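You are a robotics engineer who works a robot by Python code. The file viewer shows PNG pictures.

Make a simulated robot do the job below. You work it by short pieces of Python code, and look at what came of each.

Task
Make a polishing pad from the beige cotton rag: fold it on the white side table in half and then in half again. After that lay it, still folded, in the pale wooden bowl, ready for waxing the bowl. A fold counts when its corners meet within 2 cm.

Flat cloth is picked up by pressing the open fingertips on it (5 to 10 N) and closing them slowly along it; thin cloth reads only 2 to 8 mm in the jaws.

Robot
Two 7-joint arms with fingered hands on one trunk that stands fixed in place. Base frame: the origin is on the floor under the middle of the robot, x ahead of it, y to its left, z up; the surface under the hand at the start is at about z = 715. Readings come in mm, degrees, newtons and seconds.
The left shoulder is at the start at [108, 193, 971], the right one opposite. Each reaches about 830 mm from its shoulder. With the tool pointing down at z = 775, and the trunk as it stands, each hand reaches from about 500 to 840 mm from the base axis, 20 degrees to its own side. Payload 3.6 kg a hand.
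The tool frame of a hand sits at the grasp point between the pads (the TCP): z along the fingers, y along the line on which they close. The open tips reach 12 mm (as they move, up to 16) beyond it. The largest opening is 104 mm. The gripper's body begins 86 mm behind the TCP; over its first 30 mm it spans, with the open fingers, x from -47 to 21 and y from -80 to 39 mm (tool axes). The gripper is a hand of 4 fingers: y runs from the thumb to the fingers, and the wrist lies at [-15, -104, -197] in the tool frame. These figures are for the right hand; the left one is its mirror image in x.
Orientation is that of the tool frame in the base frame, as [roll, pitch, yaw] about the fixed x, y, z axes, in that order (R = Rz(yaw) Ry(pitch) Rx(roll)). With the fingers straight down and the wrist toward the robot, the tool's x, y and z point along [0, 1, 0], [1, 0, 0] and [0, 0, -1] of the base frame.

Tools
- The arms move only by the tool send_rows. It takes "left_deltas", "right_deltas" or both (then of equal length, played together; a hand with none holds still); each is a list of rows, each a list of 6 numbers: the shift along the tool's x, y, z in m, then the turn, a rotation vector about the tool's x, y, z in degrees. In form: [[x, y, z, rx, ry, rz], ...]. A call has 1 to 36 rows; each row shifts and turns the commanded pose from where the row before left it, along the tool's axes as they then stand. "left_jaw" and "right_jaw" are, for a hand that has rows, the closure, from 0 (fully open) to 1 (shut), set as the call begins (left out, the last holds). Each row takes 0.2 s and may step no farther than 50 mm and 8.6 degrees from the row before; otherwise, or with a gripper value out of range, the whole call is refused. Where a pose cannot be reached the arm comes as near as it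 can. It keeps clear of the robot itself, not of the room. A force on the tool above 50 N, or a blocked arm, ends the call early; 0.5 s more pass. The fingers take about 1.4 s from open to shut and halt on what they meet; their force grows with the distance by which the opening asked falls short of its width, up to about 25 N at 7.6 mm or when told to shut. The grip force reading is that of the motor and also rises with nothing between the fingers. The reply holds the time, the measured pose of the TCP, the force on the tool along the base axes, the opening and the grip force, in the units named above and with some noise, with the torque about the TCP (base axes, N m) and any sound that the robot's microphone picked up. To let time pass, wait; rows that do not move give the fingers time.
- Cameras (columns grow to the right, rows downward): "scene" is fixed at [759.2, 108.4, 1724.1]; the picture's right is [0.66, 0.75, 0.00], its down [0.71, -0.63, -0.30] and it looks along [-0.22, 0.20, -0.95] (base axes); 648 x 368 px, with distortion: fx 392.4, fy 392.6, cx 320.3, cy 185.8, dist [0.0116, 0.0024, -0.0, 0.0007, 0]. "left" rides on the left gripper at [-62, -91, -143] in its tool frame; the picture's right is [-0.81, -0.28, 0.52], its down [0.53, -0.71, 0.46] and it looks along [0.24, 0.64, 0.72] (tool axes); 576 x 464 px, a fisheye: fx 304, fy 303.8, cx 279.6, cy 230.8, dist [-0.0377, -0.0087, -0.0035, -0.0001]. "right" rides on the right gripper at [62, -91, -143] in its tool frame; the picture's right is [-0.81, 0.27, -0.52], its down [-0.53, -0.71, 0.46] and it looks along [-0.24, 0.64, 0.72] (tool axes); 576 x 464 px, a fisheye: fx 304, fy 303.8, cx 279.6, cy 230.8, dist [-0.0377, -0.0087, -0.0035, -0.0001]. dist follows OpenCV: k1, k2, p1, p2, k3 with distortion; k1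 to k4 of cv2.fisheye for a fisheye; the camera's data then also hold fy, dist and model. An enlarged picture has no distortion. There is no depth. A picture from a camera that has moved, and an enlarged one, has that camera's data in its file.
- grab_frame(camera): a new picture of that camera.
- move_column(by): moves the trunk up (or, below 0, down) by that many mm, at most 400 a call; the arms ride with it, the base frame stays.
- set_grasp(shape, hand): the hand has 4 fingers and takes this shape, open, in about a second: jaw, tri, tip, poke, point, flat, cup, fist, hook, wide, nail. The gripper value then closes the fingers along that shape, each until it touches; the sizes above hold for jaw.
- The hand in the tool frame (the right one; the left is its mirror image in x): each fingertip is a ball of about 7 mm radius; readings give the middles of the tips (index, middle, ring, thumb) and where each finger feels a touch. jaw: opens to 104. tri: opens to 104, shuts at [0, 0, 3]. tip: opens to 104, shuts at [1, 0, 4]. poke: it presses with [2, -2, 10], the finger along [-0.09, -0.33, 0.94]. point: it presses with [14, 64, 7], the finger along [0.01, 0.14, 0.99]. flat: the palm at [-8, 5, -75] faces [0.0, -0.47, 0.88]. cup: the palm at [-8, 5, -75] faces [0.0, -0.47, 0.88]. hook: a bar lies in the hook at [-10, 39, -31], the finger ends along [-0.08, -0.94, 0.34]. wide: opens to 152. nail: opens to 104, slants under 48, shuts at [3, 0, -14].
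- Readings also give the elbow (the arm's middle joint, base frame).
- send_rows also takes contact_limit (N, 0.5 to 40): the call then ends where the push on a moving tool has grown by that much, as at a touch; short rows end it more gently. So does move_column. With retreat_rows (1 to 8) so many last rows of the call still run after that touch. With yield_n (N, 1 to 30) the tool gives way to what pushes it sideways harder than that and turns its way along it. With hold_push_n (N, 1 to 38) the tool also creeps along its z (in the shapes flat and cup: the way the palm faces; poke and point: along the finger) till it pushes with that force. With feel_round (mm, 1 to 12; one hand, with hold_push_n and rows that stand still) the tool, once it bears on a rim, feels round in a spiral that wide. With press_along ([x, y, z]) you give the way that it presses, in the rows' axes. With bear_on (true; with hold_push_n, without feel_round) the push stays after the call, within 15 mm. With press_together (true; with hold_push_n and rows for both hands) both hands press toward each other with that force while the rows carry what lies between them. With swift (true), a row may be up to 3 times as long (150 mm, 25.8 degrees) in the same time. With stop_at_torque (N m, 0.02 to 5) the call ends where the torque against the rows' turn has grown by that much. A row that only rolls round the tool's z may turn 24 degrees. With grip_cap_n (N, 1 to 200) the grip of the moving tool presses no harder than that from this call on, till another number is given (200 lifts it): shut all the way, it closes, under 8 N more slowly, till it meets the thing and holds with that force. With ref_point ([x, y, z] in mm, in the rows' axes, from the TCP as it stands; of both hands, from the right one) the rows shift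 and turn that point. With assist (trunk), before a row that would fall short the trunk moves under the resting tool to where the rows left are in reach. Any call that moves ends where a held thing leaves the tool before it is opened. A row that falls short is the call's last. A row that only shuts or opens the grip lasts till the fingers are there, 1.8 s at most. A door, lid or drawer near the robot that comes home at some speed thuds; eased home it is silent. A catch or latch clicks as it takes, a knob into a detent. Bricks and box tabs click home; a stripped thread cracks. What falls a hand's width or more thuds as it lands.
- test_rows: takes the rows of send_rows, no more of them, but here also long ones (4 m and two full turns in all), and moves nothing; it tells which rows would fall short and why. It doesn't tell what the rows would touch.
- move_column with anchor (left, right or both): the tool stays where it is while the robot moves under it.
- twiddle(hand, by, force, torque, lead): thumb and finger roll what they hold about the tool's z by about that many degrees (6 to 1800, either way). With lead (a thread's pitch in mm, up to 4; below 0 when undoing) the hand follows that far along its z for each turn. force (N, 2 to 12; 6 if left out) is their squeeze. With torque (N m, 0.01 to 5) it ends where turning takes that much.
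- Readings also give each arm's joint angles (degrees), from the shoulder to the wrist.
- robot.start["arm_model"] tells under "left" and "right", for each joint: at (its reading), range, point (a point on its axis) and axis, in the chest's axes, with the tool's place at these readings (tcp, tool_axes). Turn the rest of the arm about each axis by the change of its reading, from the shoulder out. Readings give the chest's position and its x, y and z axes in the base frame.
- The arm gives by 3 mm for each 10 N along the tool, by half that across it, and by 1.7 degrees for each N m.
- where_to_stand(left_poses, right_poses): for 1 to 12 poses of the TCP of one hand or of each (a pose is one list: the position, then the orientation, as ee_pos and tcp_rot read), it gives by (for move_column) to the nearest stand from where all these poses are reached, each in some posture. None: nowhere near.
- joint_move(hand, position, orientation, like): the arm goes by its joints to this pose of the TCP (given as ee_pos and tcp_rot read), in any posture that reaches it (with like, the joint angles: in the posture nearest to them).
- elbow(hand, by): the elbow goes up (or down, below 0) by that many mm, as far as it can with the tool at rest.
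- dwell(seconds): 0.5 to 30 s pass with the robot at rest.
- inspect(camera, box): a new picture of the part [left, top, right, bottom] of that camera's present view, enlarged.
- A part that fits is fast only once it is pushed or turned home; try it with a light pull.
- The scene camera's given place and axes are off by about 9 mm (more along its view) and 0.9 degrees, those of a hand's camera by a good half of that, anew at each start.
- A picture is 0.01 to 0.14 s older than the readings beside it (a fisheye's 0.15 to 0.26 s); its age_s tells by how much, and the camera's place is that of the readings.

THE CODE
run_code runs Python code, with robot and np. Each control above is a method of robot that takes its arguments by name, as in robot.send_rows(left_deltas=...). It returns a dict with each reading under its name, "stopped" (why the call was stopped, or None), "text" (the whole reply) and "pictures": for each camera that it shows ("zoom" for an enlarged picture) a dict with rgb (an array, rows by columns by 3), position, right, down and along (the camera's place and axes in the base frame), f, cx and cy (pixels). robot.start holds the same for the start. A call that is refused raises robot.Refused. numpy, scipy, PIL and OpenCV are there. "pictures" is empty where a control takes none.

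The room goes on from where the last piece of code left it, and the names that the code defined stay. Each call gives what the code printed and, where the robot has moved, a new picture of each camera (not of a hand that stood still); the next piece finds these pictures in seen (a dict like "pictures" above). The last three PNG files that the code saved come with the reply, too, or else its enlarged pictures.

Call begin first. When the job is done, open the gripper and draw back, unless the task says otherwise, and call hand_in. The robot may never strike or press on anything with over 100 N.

Request:
begin()

```text
The code runs in /workdir/runs/start0.
t: 0.0
left_ee_pos: [361.4, 454.7, 955.2]
left_tcp_rot: [-180.0, 0.0, 90.0]
left_wrist_force: [0.2, 0.1, -0.3]
left_moment: [0.04, 0.0, -0.03]
left_grip_width: 103.7
left_grasp_force: 0.0
left_shape: jaw
left_fingertips: [[-6.3, 57.9, 2.4], [11.0, 59.4, 4.6], [28.7, 59.8, 0.6], [-0.4, -58.7, 1.6]]
left_joint angles: [23.5, 74.0, 71.7, 117.0, 89.3, -110.0, 12.5]
left_elbow: [100.7, 501.5, 911.4]
right_ee_pos: [481.6, 6.1, 1034.9]
right_tcp_rot: [-180.0, 0.0, 90.1]
right_wrist_force: [-0.8, 0.1, -1.1]
right_moment: [0.0, 0.0, 0.0]
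right_grip_width: 103.5
right_grasp_force: 0.0
right_shape: jaw
right_fingertips: [[6.9, 58.0, 2.5], [-10.8, 59.3, 3.3], [-28.2, 59.0, -0.3], [0.0, -59.1, 2.6]]
right_joint angles: [150.4, 17.9, -62.4, 103.9, -100.5, 115.0, -100.0]
right_elbow: [389.4, -261.7, 1090.8]
trunk travel left (down, up): [-200.0, 336.0]
chest position: [93.7, 0.2, 983.7]
chest axes: [[0.7722, -0.0002, -0.6354], [0.0002, 1.0, 0.0], [0.6354, -0.0001, 0.7722]]
at 0 s; pictures: scene, right, left
```

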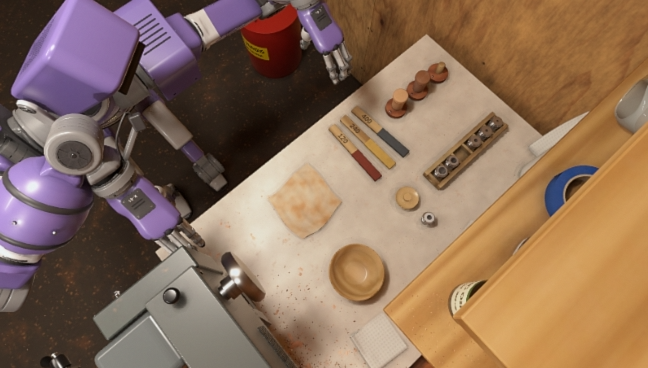

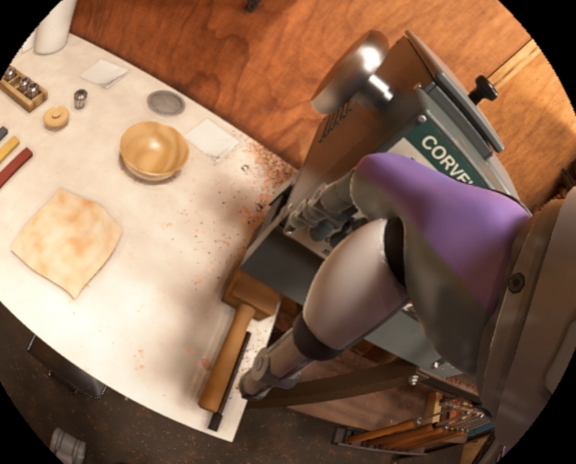

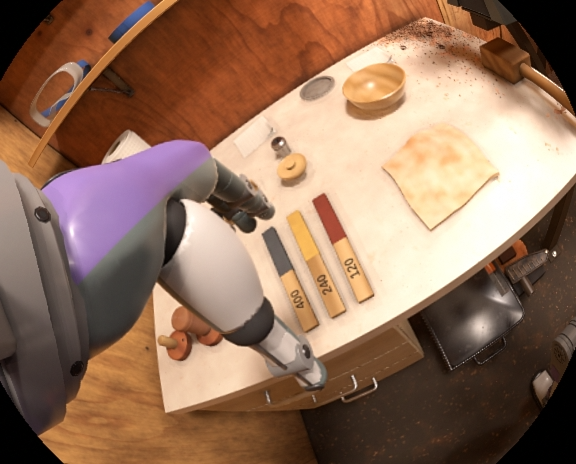

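```python
import cv2, numpy as np
from PIL import Image
print(robot.start.keys())
for k,v in robot.start['pictures'].items():
    print(k,{kk:(vv if kk!='rgb' else vv.shape) for kk,vv in v.items()})
print(robot.start['arm_model'])
r=robot.inspect(camera='scene',box=[250,150,400,310])
print(r['text'])
z=r['pictures']['zoom']
print({kk:(vv if kk!='rgb' else vv.shape) for kk,vv in z.items()})
Image.fromarray(z['rgb']).save('z0.png')
```

```text
dict_keys(['stopped', 'text', 't', 'left_ee_pos', 'left_tcp_rot', 'left_wrist_force', 'left_moment', 'left_grip_width', 'left_grasp_force', 'left_shape', 'left_fingertips', 'left_joint angles', 'left_elbow', 'right_ee_pos', 'right_tcp_rot', 'right_wrist_force', 'right_moment', 'right_grip_width', 'right_grasp_force', 'right_shape', 'right_fingertips', 'right_joint angles', 'right_elbow', 'trunk travel left (down, up)', 'chest position', 'chest axes', 'pictures', 'arm_model'])
scene {'position': array([ 759.2,  108.4, 1724.1]), 'right': array([0.6636, 0.7481, 0.    ]), 'down': array([ 0.7138, -0.6331, -0.2993]), 'along': array([-0.2239,  0.1986, -0.9542]), 'f': 392.4, 'cx': 320.3, 'cy': 185.8, 'fy': 392.6, 'dist': array([ 0.0116,  0.0024, -0.    ,  0.0007,  0.    ]), 'model': 'radial', 'age_s': 0.066, 'rgb': (368, 648, 3)}
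right {'position': array([ 390.3,   67.3, 1176.2]), 'right': array([ 0.2738, -0.8109,  0.5171]), 'down': array([-0.7141, -0.5316, -0.4555]), 'along': array([ 0.6443, -0.2445, -0.7247]), 'f': 304.0, 'cx': 279.6, 'cy': 230.8, 'fy': 303.8, 'dist': array([-0.0377, -0.0087, -0.0035, -0.0001]), 'model': 'fisheye', 'age_s': 0.176, 'rgb': (464, 576, 3)}
left {'position': array([ 272.1,  391.7, 1098.3]), 'right': array([-0.2756, -0.8103, -0.5172]), 'down': array([-0.7127,  0.5333, -0.4557]), 'along': array([ 0.645 ,  0.243 , -0.7244]), 'f': 304.0, 'cx': 279.6, 'cy': 230.8, 'fy': 303.8, 'dist': array([-0.0377, -0.0087, -0.0035, -0.0001]), 'model': 'fisheye', 'age_s': 0.219, 'rgb': (464, 576, 3)}
{'left': {'at': [23.55, 74.01, 71.68, 116.98, 89.28, -110.02, 12.47], 'range': [[-66.0, 170.0], [-23.0, 147.0], [-147.0, 147.0], [2.0, 144.0], [-164.0, 164.0], [-115.0, 115.0], [-172.0, 172.0]], 'point': [[20.0, 124.6, 0.0], [20.0, 192.6, 0.0], [30.3, 282.6, -23.6], [52.1, 500.2, -50.7], [43.1, 509.9, 45.0], [20.0, 470.1, 235.4], [73.4, 470.1, 222.5]], 'axis': [[0.0, -1.0, 0.0], [0.9167, 0.0, 0.3995], [-0.11, -0.9613, 0.2525], [0.991, -0.0866, 0.1022], [0.118, 0.2032, -0.972], [-0.051, -0.9763, -0.2103], [-0.9722, 0.0004, 0.2342]], 'slides': [False, False, False, False, False, False, False], 'tcp': [226.0, 455.0, 149.5], 'tool_axes': [[0.0005, 1.0, 0.0004], [0.7721, -0.0006, 0.6355], [0.6355, 0.0, -0.7721]]}, 'right': {'at': [150.45, 17.87, -62.38, 103.94, -100.52, 115.03, -100.0], 'range': [[-66.0, 170.0], [-23.0, 147.0], [-147.0, 147.0], [2.0, 144.0], [-164.0, 164.0], [-115.0, 115.0], [-172.0, 172.0]], 'point': [[20.0, -124.6, 0.0], [20.0, -192.6, 0.0], [63.9, -221.3, 77.5], [158.6, -263.8, 271.9], [135.5, -184.3, 321.8], [62.2, -9.5, 371.2], [115.7, -9.6, 358.3]], 'axis': [[0.0, -1.0, 0.0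], [0.8699, 0.0, -0.4932], [0.4694, -0.3069, 0.8279], [-0.8409, -0.4412, 0.3133], [-0.3743, 0.8924, 0.2521], [-0.2306, 0.1737, -0.9574], [0.9722, -0.0001, -0.2342]], 'slides': [False, False, False, False, False, False, False], 'tcp': [268.2, 5.4, 285.3], 'tool_axes': [[0.0002, 1.0, 0.0001], [0.7721, -0.0002, 0.6355], [0.6355, 0.0, -0.7721]]}}
2.33 times; it has an f, cx and cy of its own
{'position': array([ 759.2,  108.4, 1724.1]), 'right': array([0.6636, 0.7481, 0.    ]), 'down': array([ 0.7138, -0.6331, -0.2993]), 'along': array([-0.2239,  0.1986, -0.9542]), 'f': 914.1, 'cx': 313.2, 'cy': 83.2, 'age_s': 0.066, 'rgb': (372, 648, 3)}
at 0 s; pictures: z0.png
```

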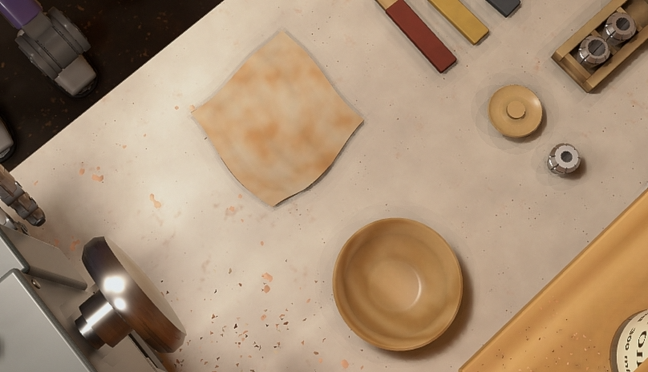

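```python
from scipy.spatial.transform import Rotation as Rot
def project(p,P):
    P=np.asarray(P,float); d=P-p['position']
    x=d@p['right'];y=d@p['down'];z=d@p['along']
    f=p['f'];fy=p.get('fy',f)
    m=p.get('model')
    if m=='fisheye':
        r=np.hypot(x,y);th=np.arctan2(r,z);k=p['dist']
        td=th*(1+k[0]*th**2+k[1]*th**4+k[2]*th**6+k[3]*th**8)
        s=td/np.maximum(r,1e-9);a=x*s;b=y*s
        a=np.where(th>1.4,1e3,a)
    else:
        a=x/z;b=y/z
        if m=='radial':
            k=p['dist'];r2=a*a+b*b;c=1+k[0]*r2+k[1]*r2*r2+k[4]*r2**3
            a,b=a*c+2*k[2]*a*b+k[3]*(r2+2*a*a),b*c+k[2]*(r2+2*b*b)+2*k[3]*a*b
    return np.stack([f*a+p['cx'],fy*b+p['cy']],-1)
def ray(p,u,v):
    f=p['f'];fy=p.get('fy',f);m=p.get('model')
    K=np.array([[f,0,p['cx']],[0,fy,p['cy']],[0,0,1.]])
    pt=np.array([[[u,v]]],float)
    if m=='fisheye': a,b=cv2.fisheye.undistortPoints(pt,K,np.array(p['dist'],float))[0,0]
    elif m=='radial': a,b=cv2.undistortPoints(pt,K,np.array(p['dist'],float))[0,0]
    else: a,b=(u-p['cx'])/f,(v-p['cy'])/fy
    d=a*p['right']+b*p['down']+p['along'];return d/np.linalg.norm(d)
def onz(p,u,v,z=715):
    d=ray(p,u,v);return p['position']+d*(z-p['position'][2])/d[2]
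def ortho(p,x0,x1,y0,y1,z=715,s=2,grid=20):
    # up = +x, left = +y
    xs=x1-np.arange(int((x1-x0)*s))/s; ys=y1-np.arange(int((y1-y0)*s))/s
    Y,X=np.meshgrid(ys,xs);uv=project(p,np.stack([X,Y,np.full_like(X,z)],-1)).astype(np.float32)
    im=cv2.remap(np.ascontiguousarray(p['rgb']),uv[...,0],uv[...,1],cv2.INTER_CUBIC)
    if grid:
        ov=im.copy()
        for x in range(int(np.ceil(x0/grid)*grid),int(x1),grid):
            cv2.line(ov,(0,int((x1-x)*s)),(im.shape[1],int((x1-x)*s)),(0,0,255),1)
        for y in range(int(np.ceil(y0/grid)*grid),int(y1),grid):
            cv2.line(ov,(int((y1-y)*s),0),(int((y1-y)*s),im.shape[0]),(0,0,255),1)
        im=cv2.addWeighted(im,.82,ov,.18,0)
        for x in range(int(np.ceil(x0/grid)*grid),int(x1),grid):
            cv2.putText(im,str(x),(0,int((x1-x)*s)),0,.35,(0,0,200),1)
        for y in range(int(np.ceil(y0/grid)*grid),int(y1),grid):
            cv2.putText(im,str(y),(int((y1-y)*s),10),0,.35,(0,0,200),1)
    return im
def save(im,n): Image.fromarray(im).save(n)
P0=robot.start['pictures']
for uv in [(283,30),(364,120),(275,206),(191,113)]: print(onz(z,*uv).round(1))
print(onz(z,398,284,765))
ims=[ortho(P0[k],350,850,-150,350,s=1.3,grid=50) for k in ['scene','right','left']]
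save(np.hstack(ims),'o.png')
r=robot.inspect(camera='right',box=[0,170,140,310]);zr=r['pictures']['zoom']
r=robot.inspect(camera='left',box=[370,105,510,245]);zl=r['pictures']['zoom']
save(np.hstack([zr['rgb'],zl['rgb']]),'z.png')
```

```text
[449.6 335.4 715. ]
[593.9 332.6 715. ]
[601.2 191.9 715. ]
[456.3 190.  715. ]
[753.99198595 229.6360886  765.        ]
at 0 s; pictures: o.png, z.png
```

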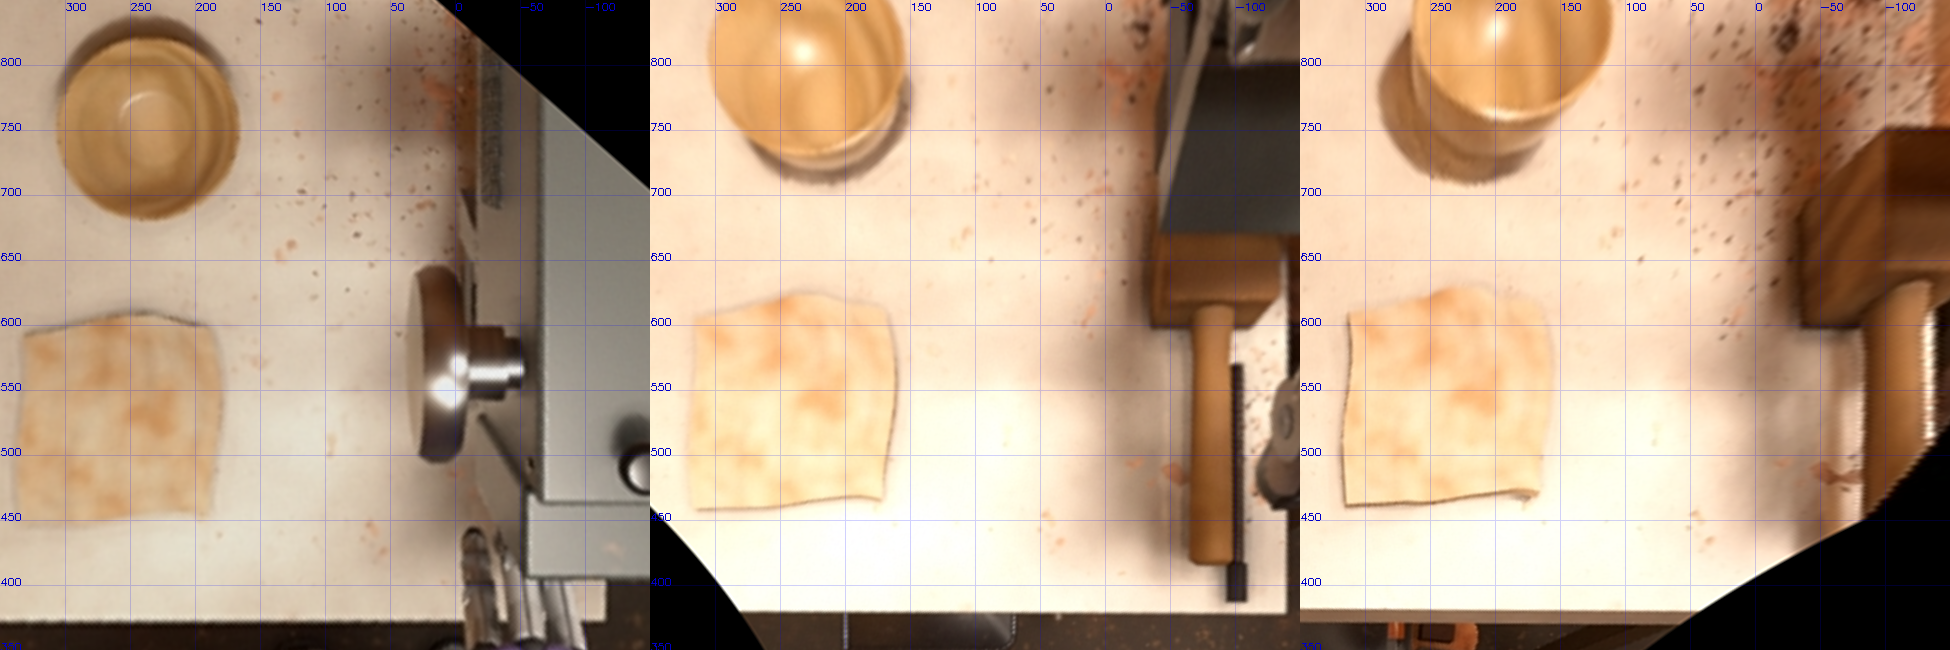

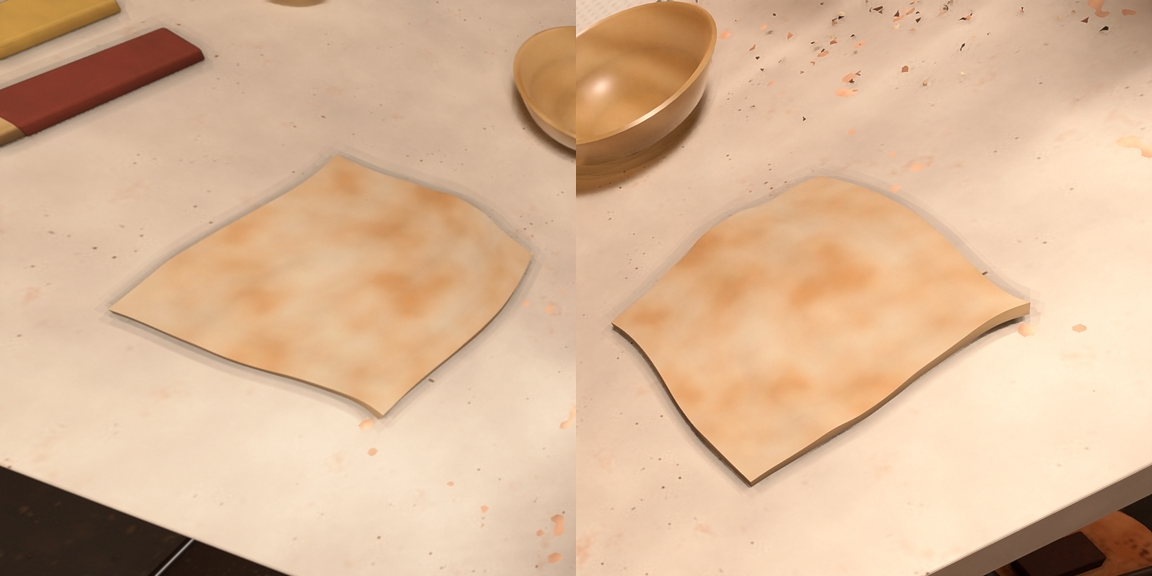

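```python
def tri(*obs):
    A=np.zeros((3,3));b=np.zeros(3)
    for p,u,v in obs:
        d=ray(p,u,v);M=np.eye(3)-np.outer(d,d);A+=M;b+=M@p['position']
    X=np.linalg.solve(A,b)
    return X.round(1),[round(float(np.linalg.norm(np.cross(X-p['position'],ray(p,u,v)))),1) for p,u,v in obs]
print('wheel',tri((P0['scene'],243,276),(P0['right'],352,72)))
print('bowl',tri((P0['right'],154,148),(P0['left'],374,82),(P0['scene'],357,272)))
print('rag',tri((P0['right'],11,248),(P0['left'],431,230)),tri((P0['right'],75,298),(P0['left'],498,175)),tri((P0['right'],61,187),(P0['left'],384,168)))
for yaw in [90,45,0,-20,135]:
    print(yaw,robot.where_to_stand(left_poses=[[470,243,722,180,0,yaw],[610,243,722,180,0,yaw],[570,310,722,180,0,yaw],[570,170,722,180,0,yaw],[760,220,760,180,0,yaw]])['text'])
save(np.hstack([cv2.resize(P0[k]['rgb'],None,fx=1.7,fy=1.7,interpolation=cv2.INTER_CUBIC) for k in ['left','right']]),'a.png')
save(cv2.resize(P0['scene']['rgb'],None,fx=2.5,fy=2.5,interpolation=cv2.INTER_CUBIC),'b.png')
```

```text
wheel (array([ 643.2,   43.3, 1107.1]), [8.4, 8.4])
bowl (array([754.9, 218.3, 766.8]), [9.0, 3.0, 11.7])
rag (array([460.4, 314.6, 717. ]), [0.8, 0.8]) (array([467.6, 171.4, 715.8]), [0.1, 0.1]) (array([604.5, 312.1, 716. ]), [2.3, 2.3])
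90 by: -100.0
45 by: None
0 by: None
-20 by: None
135 by: -100.0
at 0 s; pictures: scene, a.png, b.png
```

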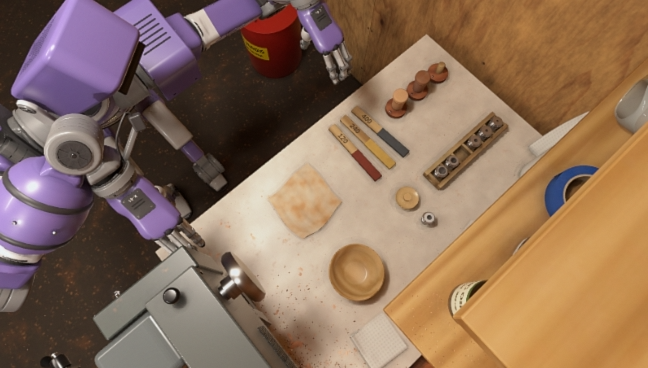

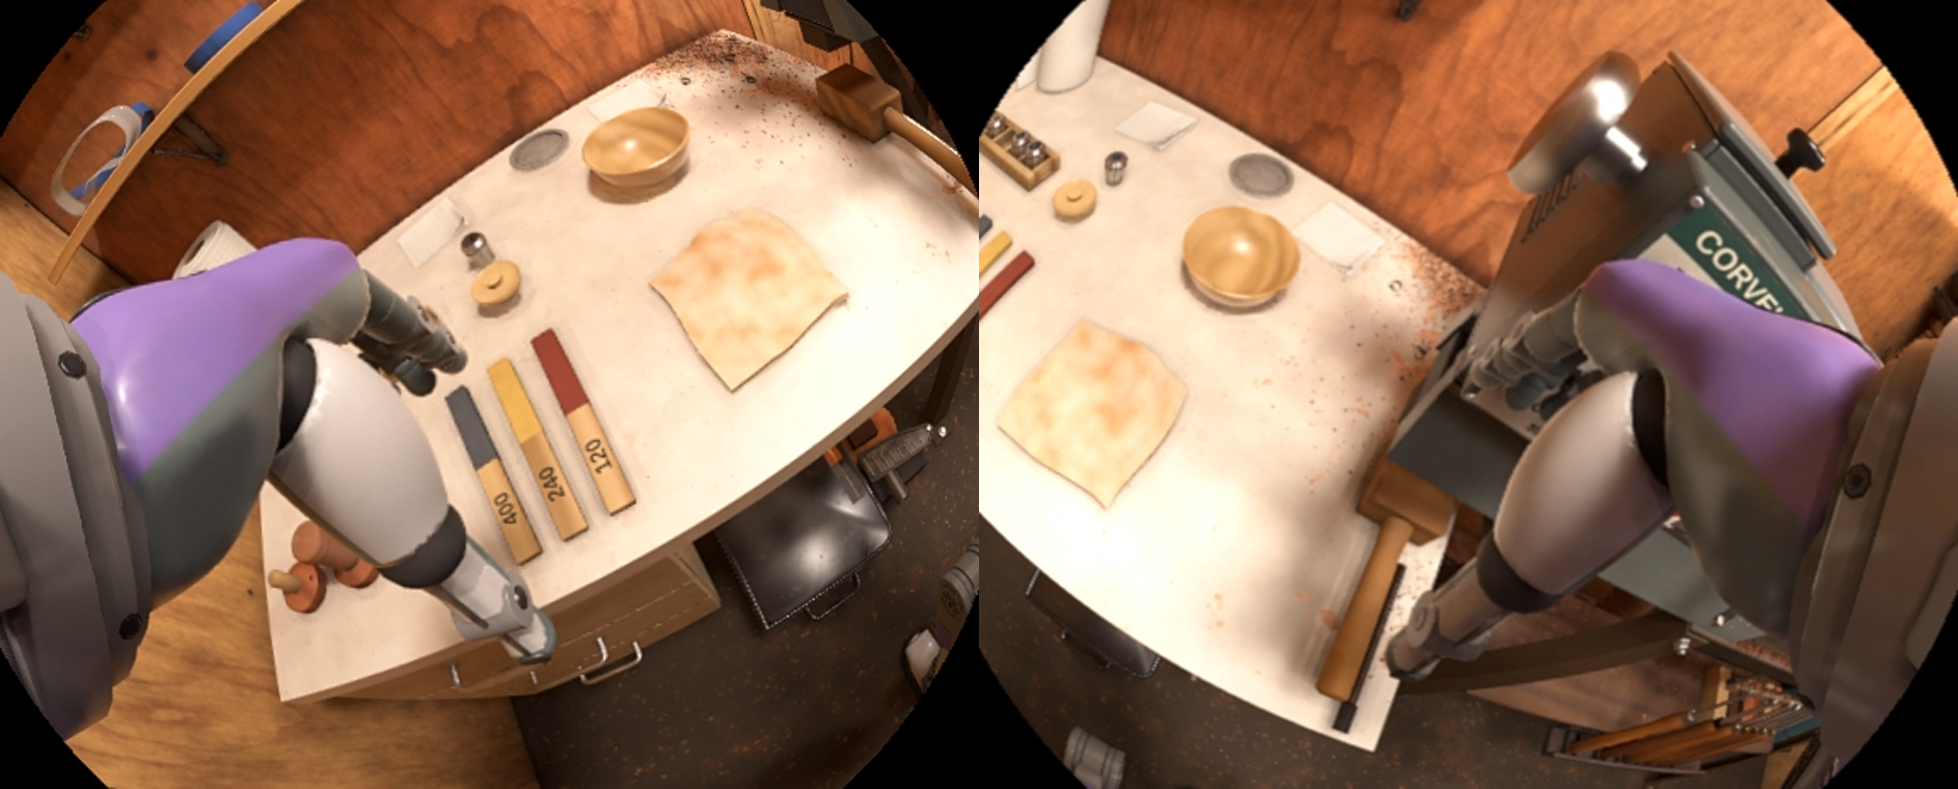

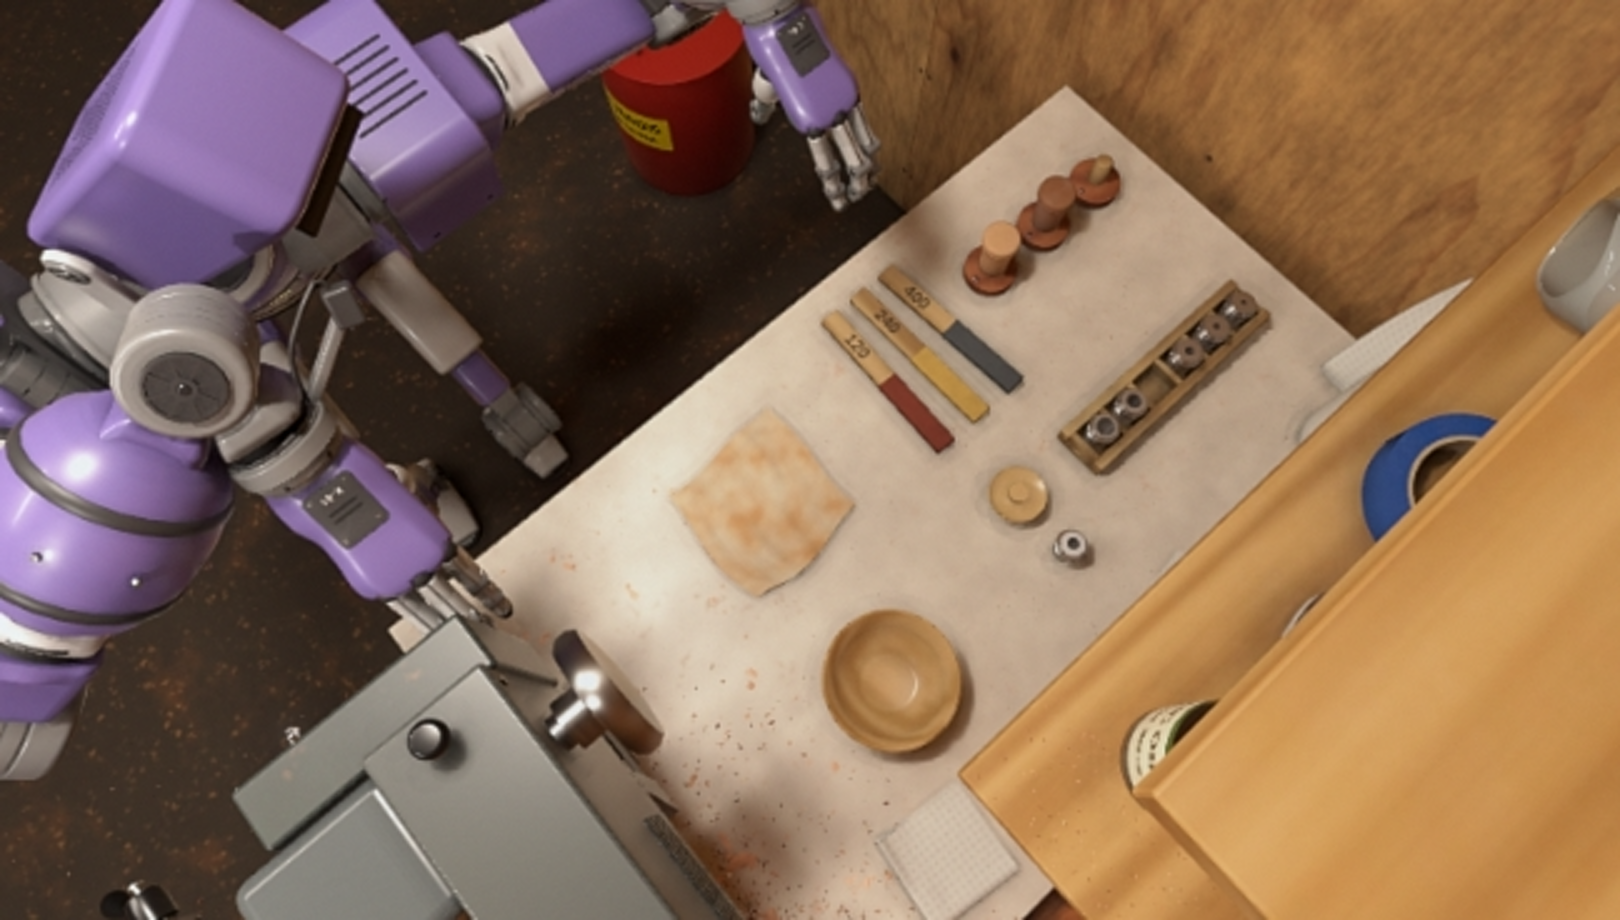

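```python
S=dict(robot.start)
def upd(r):
    global S
    for k,v in r.items():
        if k not in('pictures',): S[k]=v
    return r
def Rm(rpy): return Rot.from_euler('xyz',rpy,degrees=True)
def pose(h='left'): return np.array(S[h+'_ee_pos'],float),Rm(S[h+'_tcp_rot'])
def ori(yaw,tilt=0,side=0):
    # tilt: about the tool's x; side: about the tool's y
    return Rm([180,0,yaw])*Rot.from_euler('x',tilt,degrees=True)*Rot.from_euler('y',side,degrees=True)
def rows_for(way,h='left',step=30,ang=6,start=None):
    p,R=start if start is not None else pose(h); rows=[]
    for q,Q in way:
        q=np.array(q,float); Q=R if Q is None else Q
        rv=(R.inv()*Q).as_rotvec(degrees=True)
        n=max(1,int(np.ceil(np.linalg.norm(q-p)/step)),int(np.ceil(np.linalg.norm(rv)/ang)))
        dp=(q-p)/n;dR=Rot.from_rotvec(rv/n,degrees=True)
        for i in range(n):
            rows.append([float(v) for v in list(R.inv().apply(dp)/1000)+list(rv/n)]);R=R*dR
        p=q
    return rows
def brief(r,h='left'):
    print('t',r.get('t'),r.get('stopped'),'pos',r[h+'_ee_pos'],'rot',r[h+'_tcp_rot'],'F',r[h+'_wrist_force'],'w',r[h+'_grip_width'],'g',r[h+'_grasp_force'])
def go(way,h='left',step=30,ang=6,jaw=None,**kw):
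    rows=rows_for(way,h,step,ang)
    for i in range(0,len(rows),36):
        a={h+'_deltas':rows[i:i+36]}
        if jaw is not None:a[h+'_jaw']=jaw
        r=upd(robot.send_rows(**a,**kw));brief(r,h)
        if r['stopped']:break
    return r
def test(way,h='left'):
    rows=rows_for(way,h,200,30)
    return robot.test_rows(**{h+'_deltas':rows})['text']
for yaw in [90,45,0,135]:
  for P in [[470,243,722],[610,243,722],[570,310,722],[570,170,722],[755,218,760]]:
    print(yaw,P,test([([480,300,850],ori(90)),(np.array(P)+[0,0,60],ori(yaw)),(P,None)]).replace('\n',' | '))
```

```text
90 [470, 243, 722] every row is in reach | left fingertips at the last pose, as now bent (base frame): [[529.0, 237.0, 719.0], [530.0, 254.0, 718.0], [531.0, 271.0, 722.0], [412.0, 243.0, 720.0]]
90 [610, 243, 722] every row is in reach | left fingertips at the last pose, as now bent (base frame): [[669.0, 237.0, 719.0], [670.0, 254.0, 718.0], [671.0, 271.0, 722.0], [552.0, 243.0, 720.0]]
90 [570, 310, 722] every row is in reach | left fingertips at the last pose, as now bent (base frame): [[629.0, 304.0, 719.0], [630.0, 321.0, 718.0], [631.0, 338.0, 722.0], [512.0, 310.0, 720.0]]
90 [570, 170, 722] every row is in reach | left fingertips at the last pose, as now bent (base frame): [[629.0, 164.0, 719.0], [630.0, 181.0, 718.0], [631.0, 198.0, 722.0], [512.0, 170.0, 720.0]]
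90 [755, 218, 760] every row is in reach | left fingertips at the last pose, as now bent (base frame): [[814.0, 212.0, 757.0], [815.0, 229.0, 756.0], [816.0, 246.0, 760.0], [697.0, 218.0, 758.0]]
45 [470, 243, 722] every row is in reach | left fingertips at the last pose, as now bent (base frame): [[508.0, 198.0, 719.0], [520.0, 209.0, 718.0], [533.0, 221.0, 722.0], [429.0, 285.0, 720.0]]
45 [610, 243, 722] every row is in reach | left fingertips at the last pose, as now bent (base frame): [[648.0, 198.0, 719.0], [660.0, 209.0, 718.0], [673.0, 221.0, 722.0], [569.0, 285.0, 720.0]]
45 [570, 310, 722] every row is in reach | left fingertips at the last pose, as now bent (base frame): [[608.0, 265.0, 719.0], [620.0, 276.0, 718.0], [633.0, 288.0, 722.0], [529.0, 352.0, 720.0]]
45 [570, 170, 722] every row is in reach | left fingertips at the last pose, as now bent (base frame): [[608.0, 125.0, 719.0], [620.0, 136.0, 718.0], [633.0, 148.0, 722.0], [529.0, 212.0, 720.0]]
45 [755, 218, 760] left hand would fall short: row 4, 5 (row 4: joint 2 at its end (1 is at the shoulder); short by 20.0 mm and 3.0 degrees; another posture of the arm reaches the last pose; with assist the robot looks for a place from which the rows are in reach) | left fingertips at the last pose, as now bent (base frame): [[793.0, 173.0, 757.0], [805.0, 184.0, 756.0], [818.0, 195.0, 760.0], [714.0, 260.0, 758.0]]
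0 [470, 243, 722] every row is in reach | left fingertips at the last pose, as now bent (base frame): [[465.0, 185.0, 719.0], [482.0, 184.0, 718.0], [499.0, 183.0, 722.0], [471.0, 302.0, 720.0]]
0 [610, 243, 722] every row is in reach | left fingertips at the last pose, as now bent (base frame): [[605.0, 185.0, 719.0], [622.0, 184.0, 718.0], [639.0, 183.0, 722.0], [611.0, 302.0, 720.0]]
0 [570, 310, 722] every row is in reach | left fingertips at the last pose, as now bent (base frame): [[565.0, 252.0, 719.0], [582.0, 251.0, 718.0], [599.0, 250.0, 722.0], [571.0, 369.0, 720.0]]
0 [570, 170, 722] every row is in reach | left fingertips at the last pose, as now bent (base frame): [[565.0, 112.0, 719.0], [582.0, 111.0, 718.0], [599.0, 110.0, 722.0], [571.0, 229.0, 720.0]]
0 [755, 218, 760] left hand would fall short: row 5, 6 (row 5: joint 2 at its end (1 is at the shoulder); short by 67.0 mm and 21.0 degrees; no clear posture reaches the last pose from here; with assist the robot looks for a place from which the rows are in reach) | left fingertips at the last pose, as now bent (base frame): [[750.0, 160.0, 757.0], [767.0, 159.0, 756.0], [784.0, 158.0, 760.0], [756.0, 277.0, 758.0]]
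135 [470, 243, 722] every row is in reach | left fingertips at the last pose, as now bent (base frame): [[516.0, 280.0, 719.0], [505.0, 293.0, 718.0], [494.0, 306.0, 722.0], [429.0, 202.0, 720.0]]
135 [610, 243, 722] every row is in reach | left fingertips at the last pose, as now bent (base frame): [[656.0, 280.0, 719.0], [645.0, 293.0, 718.0], [634.0, 305.0, 722.0], [569.0, 202.0, 720.0]]
135 [570, 310, 722] every row is in reach | left fingertips at the last pose, as now bent (base frame): [[616.0, 347.0, 719.0], [605.0, 360.0, 718.0], [594.0, 373.0, 722.0], [529.0, 269.0, 720.0]]
135 [570, 170, 722] every row is in reach | left fingertips at the last pose, as now bent (base frame): [[616.0, 207.0, 719.0], [605.0, 220.0, 718.0], [594.0, 232.0, 722.0], [529.0, 129.0, 720.0]]
135 [755, 218, 760] left hand would fall short: row 4, 5 (row 4: joint 2 at its end (1 is at the shoulder); short by 44.0 mm and 7.0 degrees; another posture of the arm reaches the last pose; with assist the robot looks for a place from which the rows are in reach) | left fingertips at the last pose, as now bent (base frame): [[801.0, 255.0, 757.0], [790.0, 268.0, 756.0], [778.0, 280.0, 760.0], [714.0, 176.0, 758.0]]
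at 0 s; pictures: scene
```

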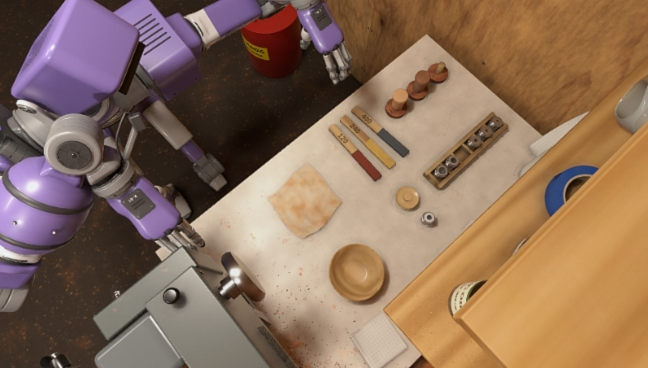

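```python
r=go([([450,330,900],ori(90)),([500,320,800],None)])
print(r['text'])
```

```text
t 2.5 None pos [501.2, 317.4, 800.1] rot [-179.9, -0.1, 89.9] F [0.0, 0.0, 0.1] w 103.7 g 0.0
t: 2.5
left_ee_pos: [501.2, 317.4, 800.1]
left_tcp_rot: [-179.9, -0.1, 89.9]
left_wrist_force: [0.0, 0.0, 0.1]
left_moment: [0.02, 0.0, 0.03]
left_grip_width: 103.7
left_grasp_force: 0.0
left_shape: jaw
left_fingertips: [[-6.3, 57.9, 2.4], [11.0, 59.4, 4.6], [28.7, 59.8, 0.6], [-0.4, -58.7, 1.6]]
left_joint angles: [2.9, 97.2, 38.6, 126.7, 69.1, -61.3, 48.3]
left_elbow: [159.2, 498.8, 1002.4]
right_ee_pos: [481.5, 6.2, 1035.0]
right_tcp_rot: [-180.0, 0.0, 90.1]
right_wrist_force: [0.0, 0.7, -0.3]
right_moment: [0.0, -0.01, -0.03]
right_grip_width: 103.5
right_grasp_force: 0.1
right_shape: jaw
right_fingertips: [[6.9, 58.0, 2.5], [-10.8, 59.3, 3.3], [-28.2, 59.0, -0.3], [0.0, -59.1, 2.6]]
right_joint angles: [150.5, 17.9, -62.4, 104.0, -100.5, 115.0, -100.0]
right_elbow: [389.4, -261.7, 1090.8]
left joints allow a turn about the tool's z of: [200.0, -140.0]
trunk travel left (down, up): [-200.0, 336.0]
chest position: [93.6, 0.2, 983.8]
chest axes: [[0.7722, 0.0, -0.6354], [0.0, 1.0, 0.0], [0.6354, 0.0, 0.7722]]
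at 2 s; pictures: scene, left
```

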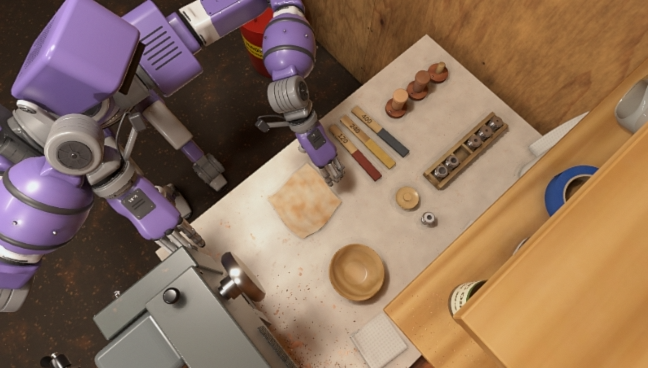

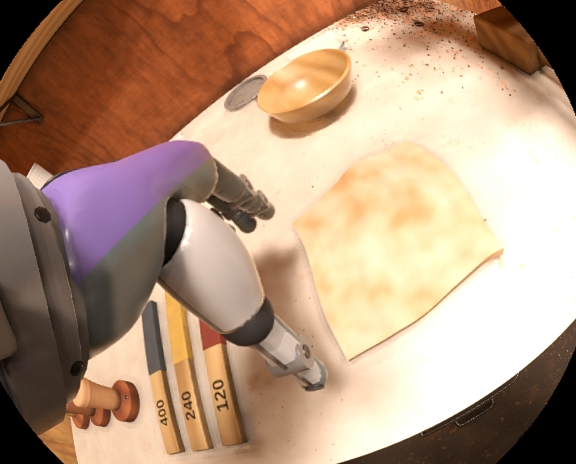

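```python
def zoomat(cam,P,half,p=None):
    p=p or robot.grab_frame(camera=cam)['pictures'][cam]
    u,v=project(p,P);H,W=p['rgb'].shape[:2]
    hw=half*(648/368 if cam=='scene' else 1)
    box=[int(max(0,u-hw)),int(max(0,v-half)),int(min(W,u+hw)),int(min(H,v+half))]
    return robot.inspect(camera=cam,box=box)['pictures']['zoom']
zl=zoomat('left',[535,243,716],125)
zr=zoomat('right',[535,243,716],62)
save(np.hstack([ortho(q,430,650,130,350,z=717,s=3) for q in (zl,zr)]),'o.png')
save(cv2.resize(zl['rgb'],None,fx=2,fy=2,interpolation=cv2.INTER_CUBIC),'z.png')
Z=[[0,0,0,0,0,0]]
for j in [0.3,0.5,0.6,0.7,0.8,0.9,1.0,0.6]:
    r=upd(robot.send_rows(left_deltas=Z*3,left_jaw=j));print(j,r['left_grip_width'],r['left_grasp_force'],r['left_fingertips'])
```

```text
0.3 74.9 0.0 [[-5.9, 43.7, 3.4], [11.4, 43.4, 3.9], [27.3, 43.7, -0.2], [0.5, -44.0, 2.9]]
0.5 51.7 0.1 [[-5.7, 33.0, 3.8], [10.5, 32.6, 3.4], [27.3, 33.9, -0.1], [0.3, -34.3, 3.4]]
0.6 40.1 0.1 [[-5.0, 27.5, 4.0], [11.1, 28.1, 3.8], [27.2, 29.0, 0.3], [-0.3, -28.7, 3.0]]
0.7 31.6 0.1 [[-5.5, 23.1, 4.1], [10.3, 22.0, 4.2], [27.5, 23.0, 0.1], [0.9, -22.4, 3.0]]
0.8 20.8 0.1 [[-5.9, 16.7, 4.5], [11.2, 18.1, 4.2], [27.2, 18.4, 0.0], [-0.7, -17.5, 3.7]]
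0.9 8.0 0.1 [[-6.0, 10.5, 4.1], [12.0, 11.8, 4.2], [26.9, 12.9, 0.5], [0.0, -9.7, 1.5]]
1.0 0.2 25.4 [[-6.7, 5.0, 4.1], [11.2, 2.4, 2.9], [26.7, 3.6, 0.2], [0.8, 0.3, 0.2]]
0.6 39.9 0.0 [[-5.7, 28.5, 4.9], [11.2, 28.6, 4.7], [27.2, 27.3, 0.7], [0.3, -29.2, 3.7]]
at 13 s; pictures: scene, left, o.png, z.png
```

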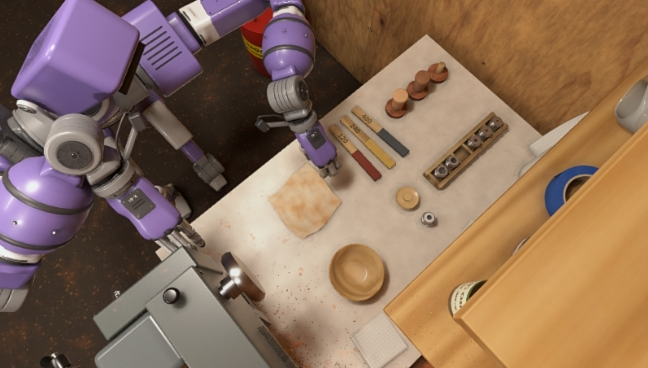

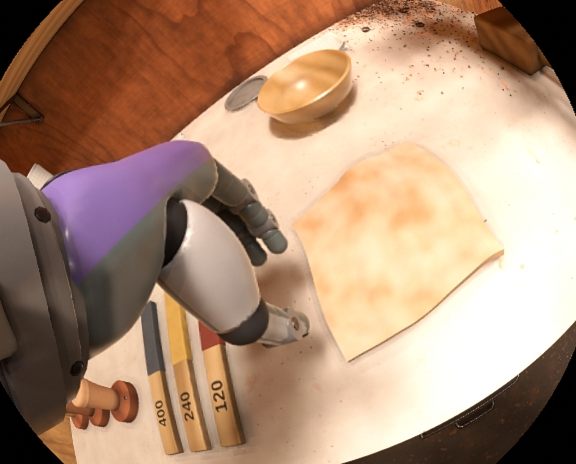

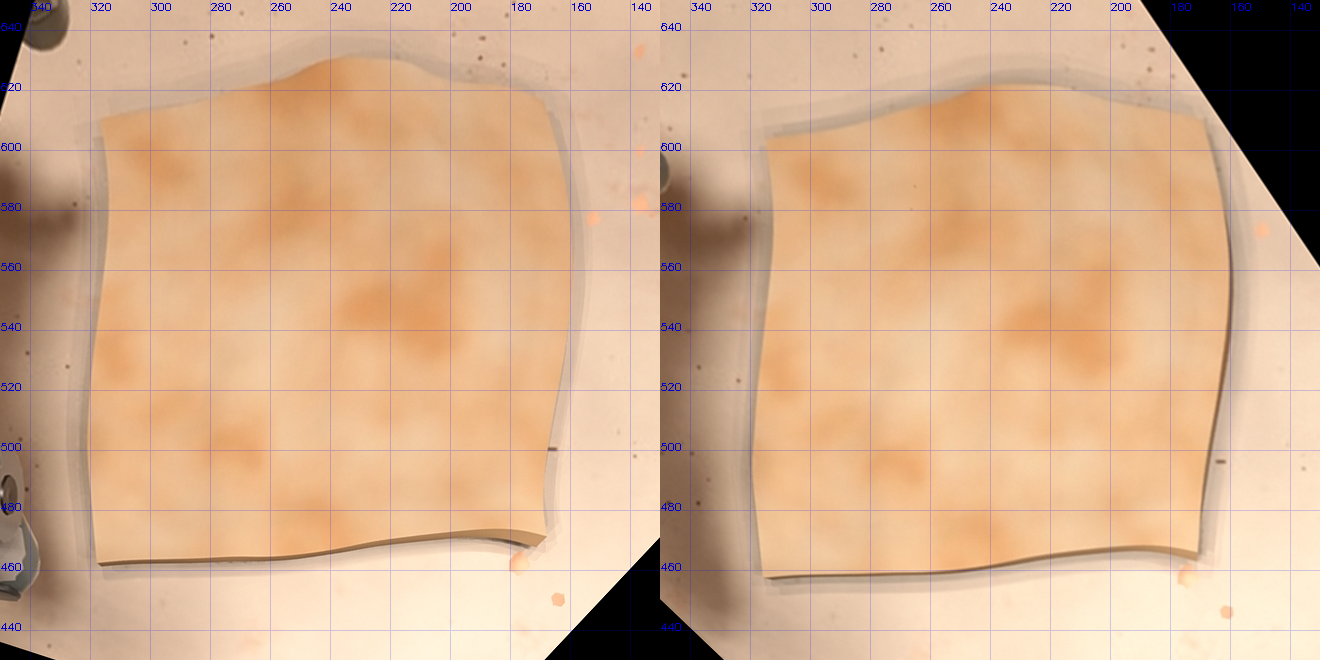

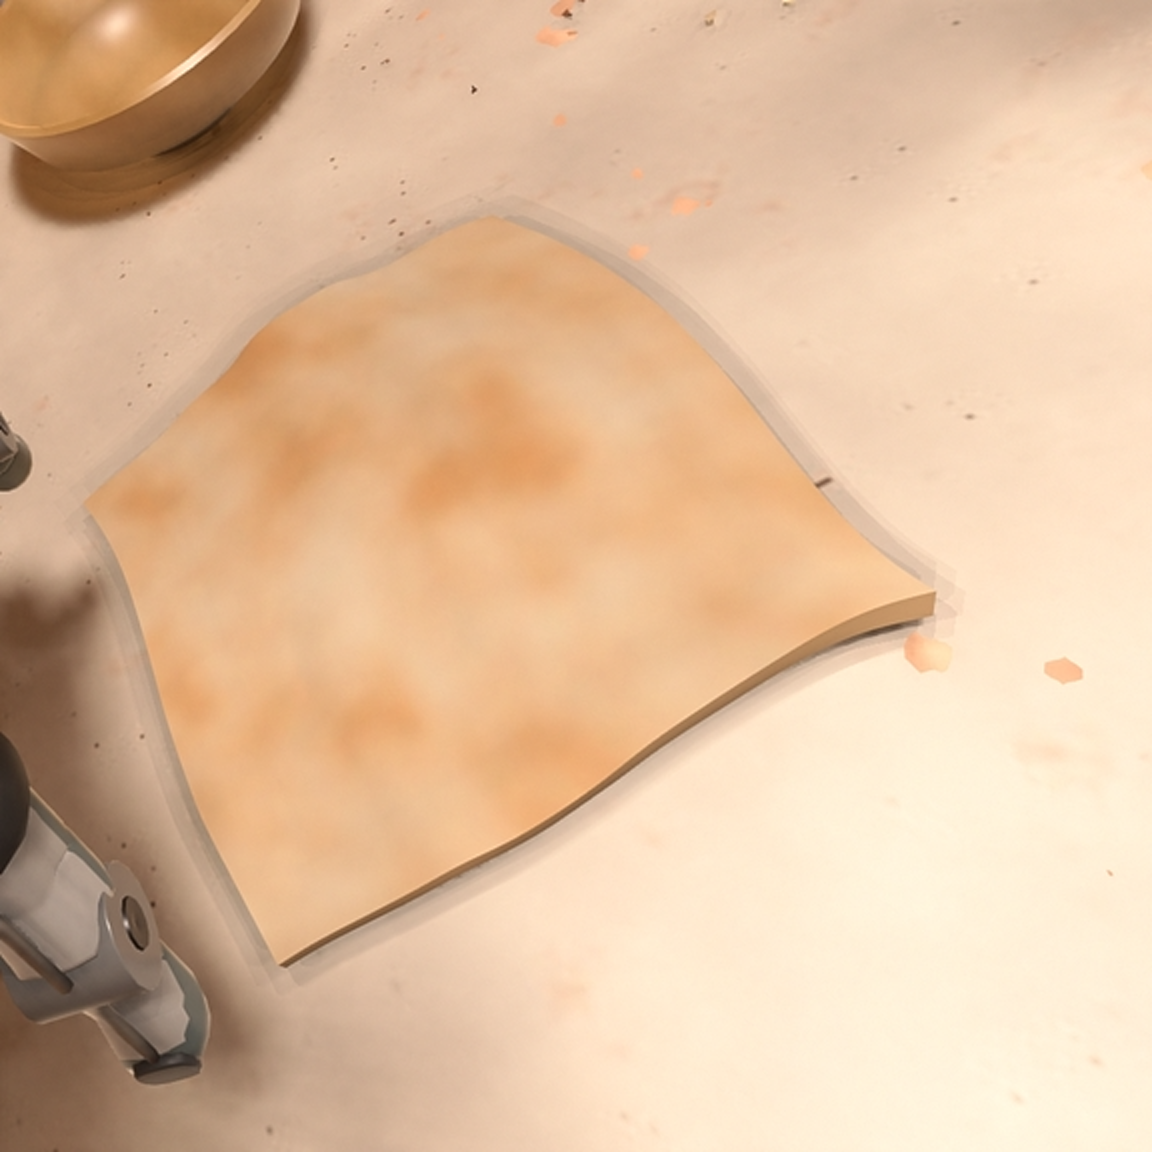

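```python
r=go([([589,238,770],ori(90))],jaw=0.68)
r=go([([589,238,738],ori(90))],step=10)
r=go([([589,238,718],ori(90))],step=2,contact_limit=3)
print(r['text'])
def views(P,hl=70,hr=45,name='v.png',sc=True):
    global zl,zr,zs
    zl=zoomat('left',P,hl);zr=zoomat('right',P,hr)
    ims=[zl['rgb'],zr['rgb']]
    if sc:
        zs=zoomat('scene',P,45);ims.append(zs['rgb'])
    H=max(i.shape[0] for i in ims)
    save(np.hstack([np.pad(i,((0,H-i.shape[0]),(0,0),(0,0))) for i in ims]),name)
views([580,238,720],110,55)
```

```text
t 14.8 None pos [589.4, 239.4, 769.3] rot [-179.9, 0.0, 89.9] F [0.9, 0.5, -0.1] w 31.6 g 0.0
t 16.0 None pos [589.1, 239.5, 738.6] rot [-180.0, 0.0, 90.0] F [-0.4, 0.3, 0.3] w 31.6 g 0.2
t 18.0 stopped in row 8 (left hand): the force on the tool changed by as much as was asked; the commanded pose now lies on the row's line, as far along as the tool got pos [589.4, 238.6, 729.6] rot [-180.0, 0.0, 90.0] F [-0.4, 0.7, 1.5] w 33.0 g 0.0
t: 18.0
left_ee_pos: [589.4, 238.6, 729.6]
left_tcp_rot: [-180.0, 0.0, 90.0]
left_wrist_force: [-0.4, 0.7, 1.5]
left_moment: [0.01, 0.01, 0.01]
left_grip_width: 33.0
left_grasp_force: 0.0
left_shape: jaw
left_fingertips: [[-6.4, 23.6, 3.6], [11.1, 23.5, 3.7], [27.3, 23.5, 1.1], [0.1, -24.6, 3.1]]
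left_joint angles: [-19.9, 126.7, 42.4, 112.3, 58.8, -44.8, 74.0]
left_elbow: [293.4, 432.3, 1051.5]
right_ee_pos: [481.5, 6.1, 1034.9]
right_tcp_rot: [-180.0, 0.0, 90.1]
right_wrist_force: [-0.6, 1.6, 0.5]
right_moment: [-0.03, 0.0, -0.01]
right_grip_width: 103.5
right_grasp_force: 0.0
right_shape: jaw
right_fingertips: [[6.9, 58.0, 2.5], [-10.8, 59.3, 3.3], [-28.2, 59.0, -0.3], [0.0, -59.1, 2.6]]
right_joint angles: [150.9, 17.7, -62.2, 103.6, -100.3, 115.3, -100.1]
right_elbow: [388.5, -262.0, 1093.9]
left joints allow a turn about the tool's z of: [20.0, -90.0]
trunk travel left (down, up): [-197.0, 339.0]
chest position: [94.6, -0.4, 981.9]
chest axes: [[0.7705, 0.0, -0.6374], [0.0, 1.0, 0.0], [0.6374, 0.0, 0.7705]]
stopped in row 8 (left hand): the force on the tool changed by as much as was asked; the commanded pose now lies on the row's line, as far along as the tool got
at 18 s; pictures: scene, left, v.png
```

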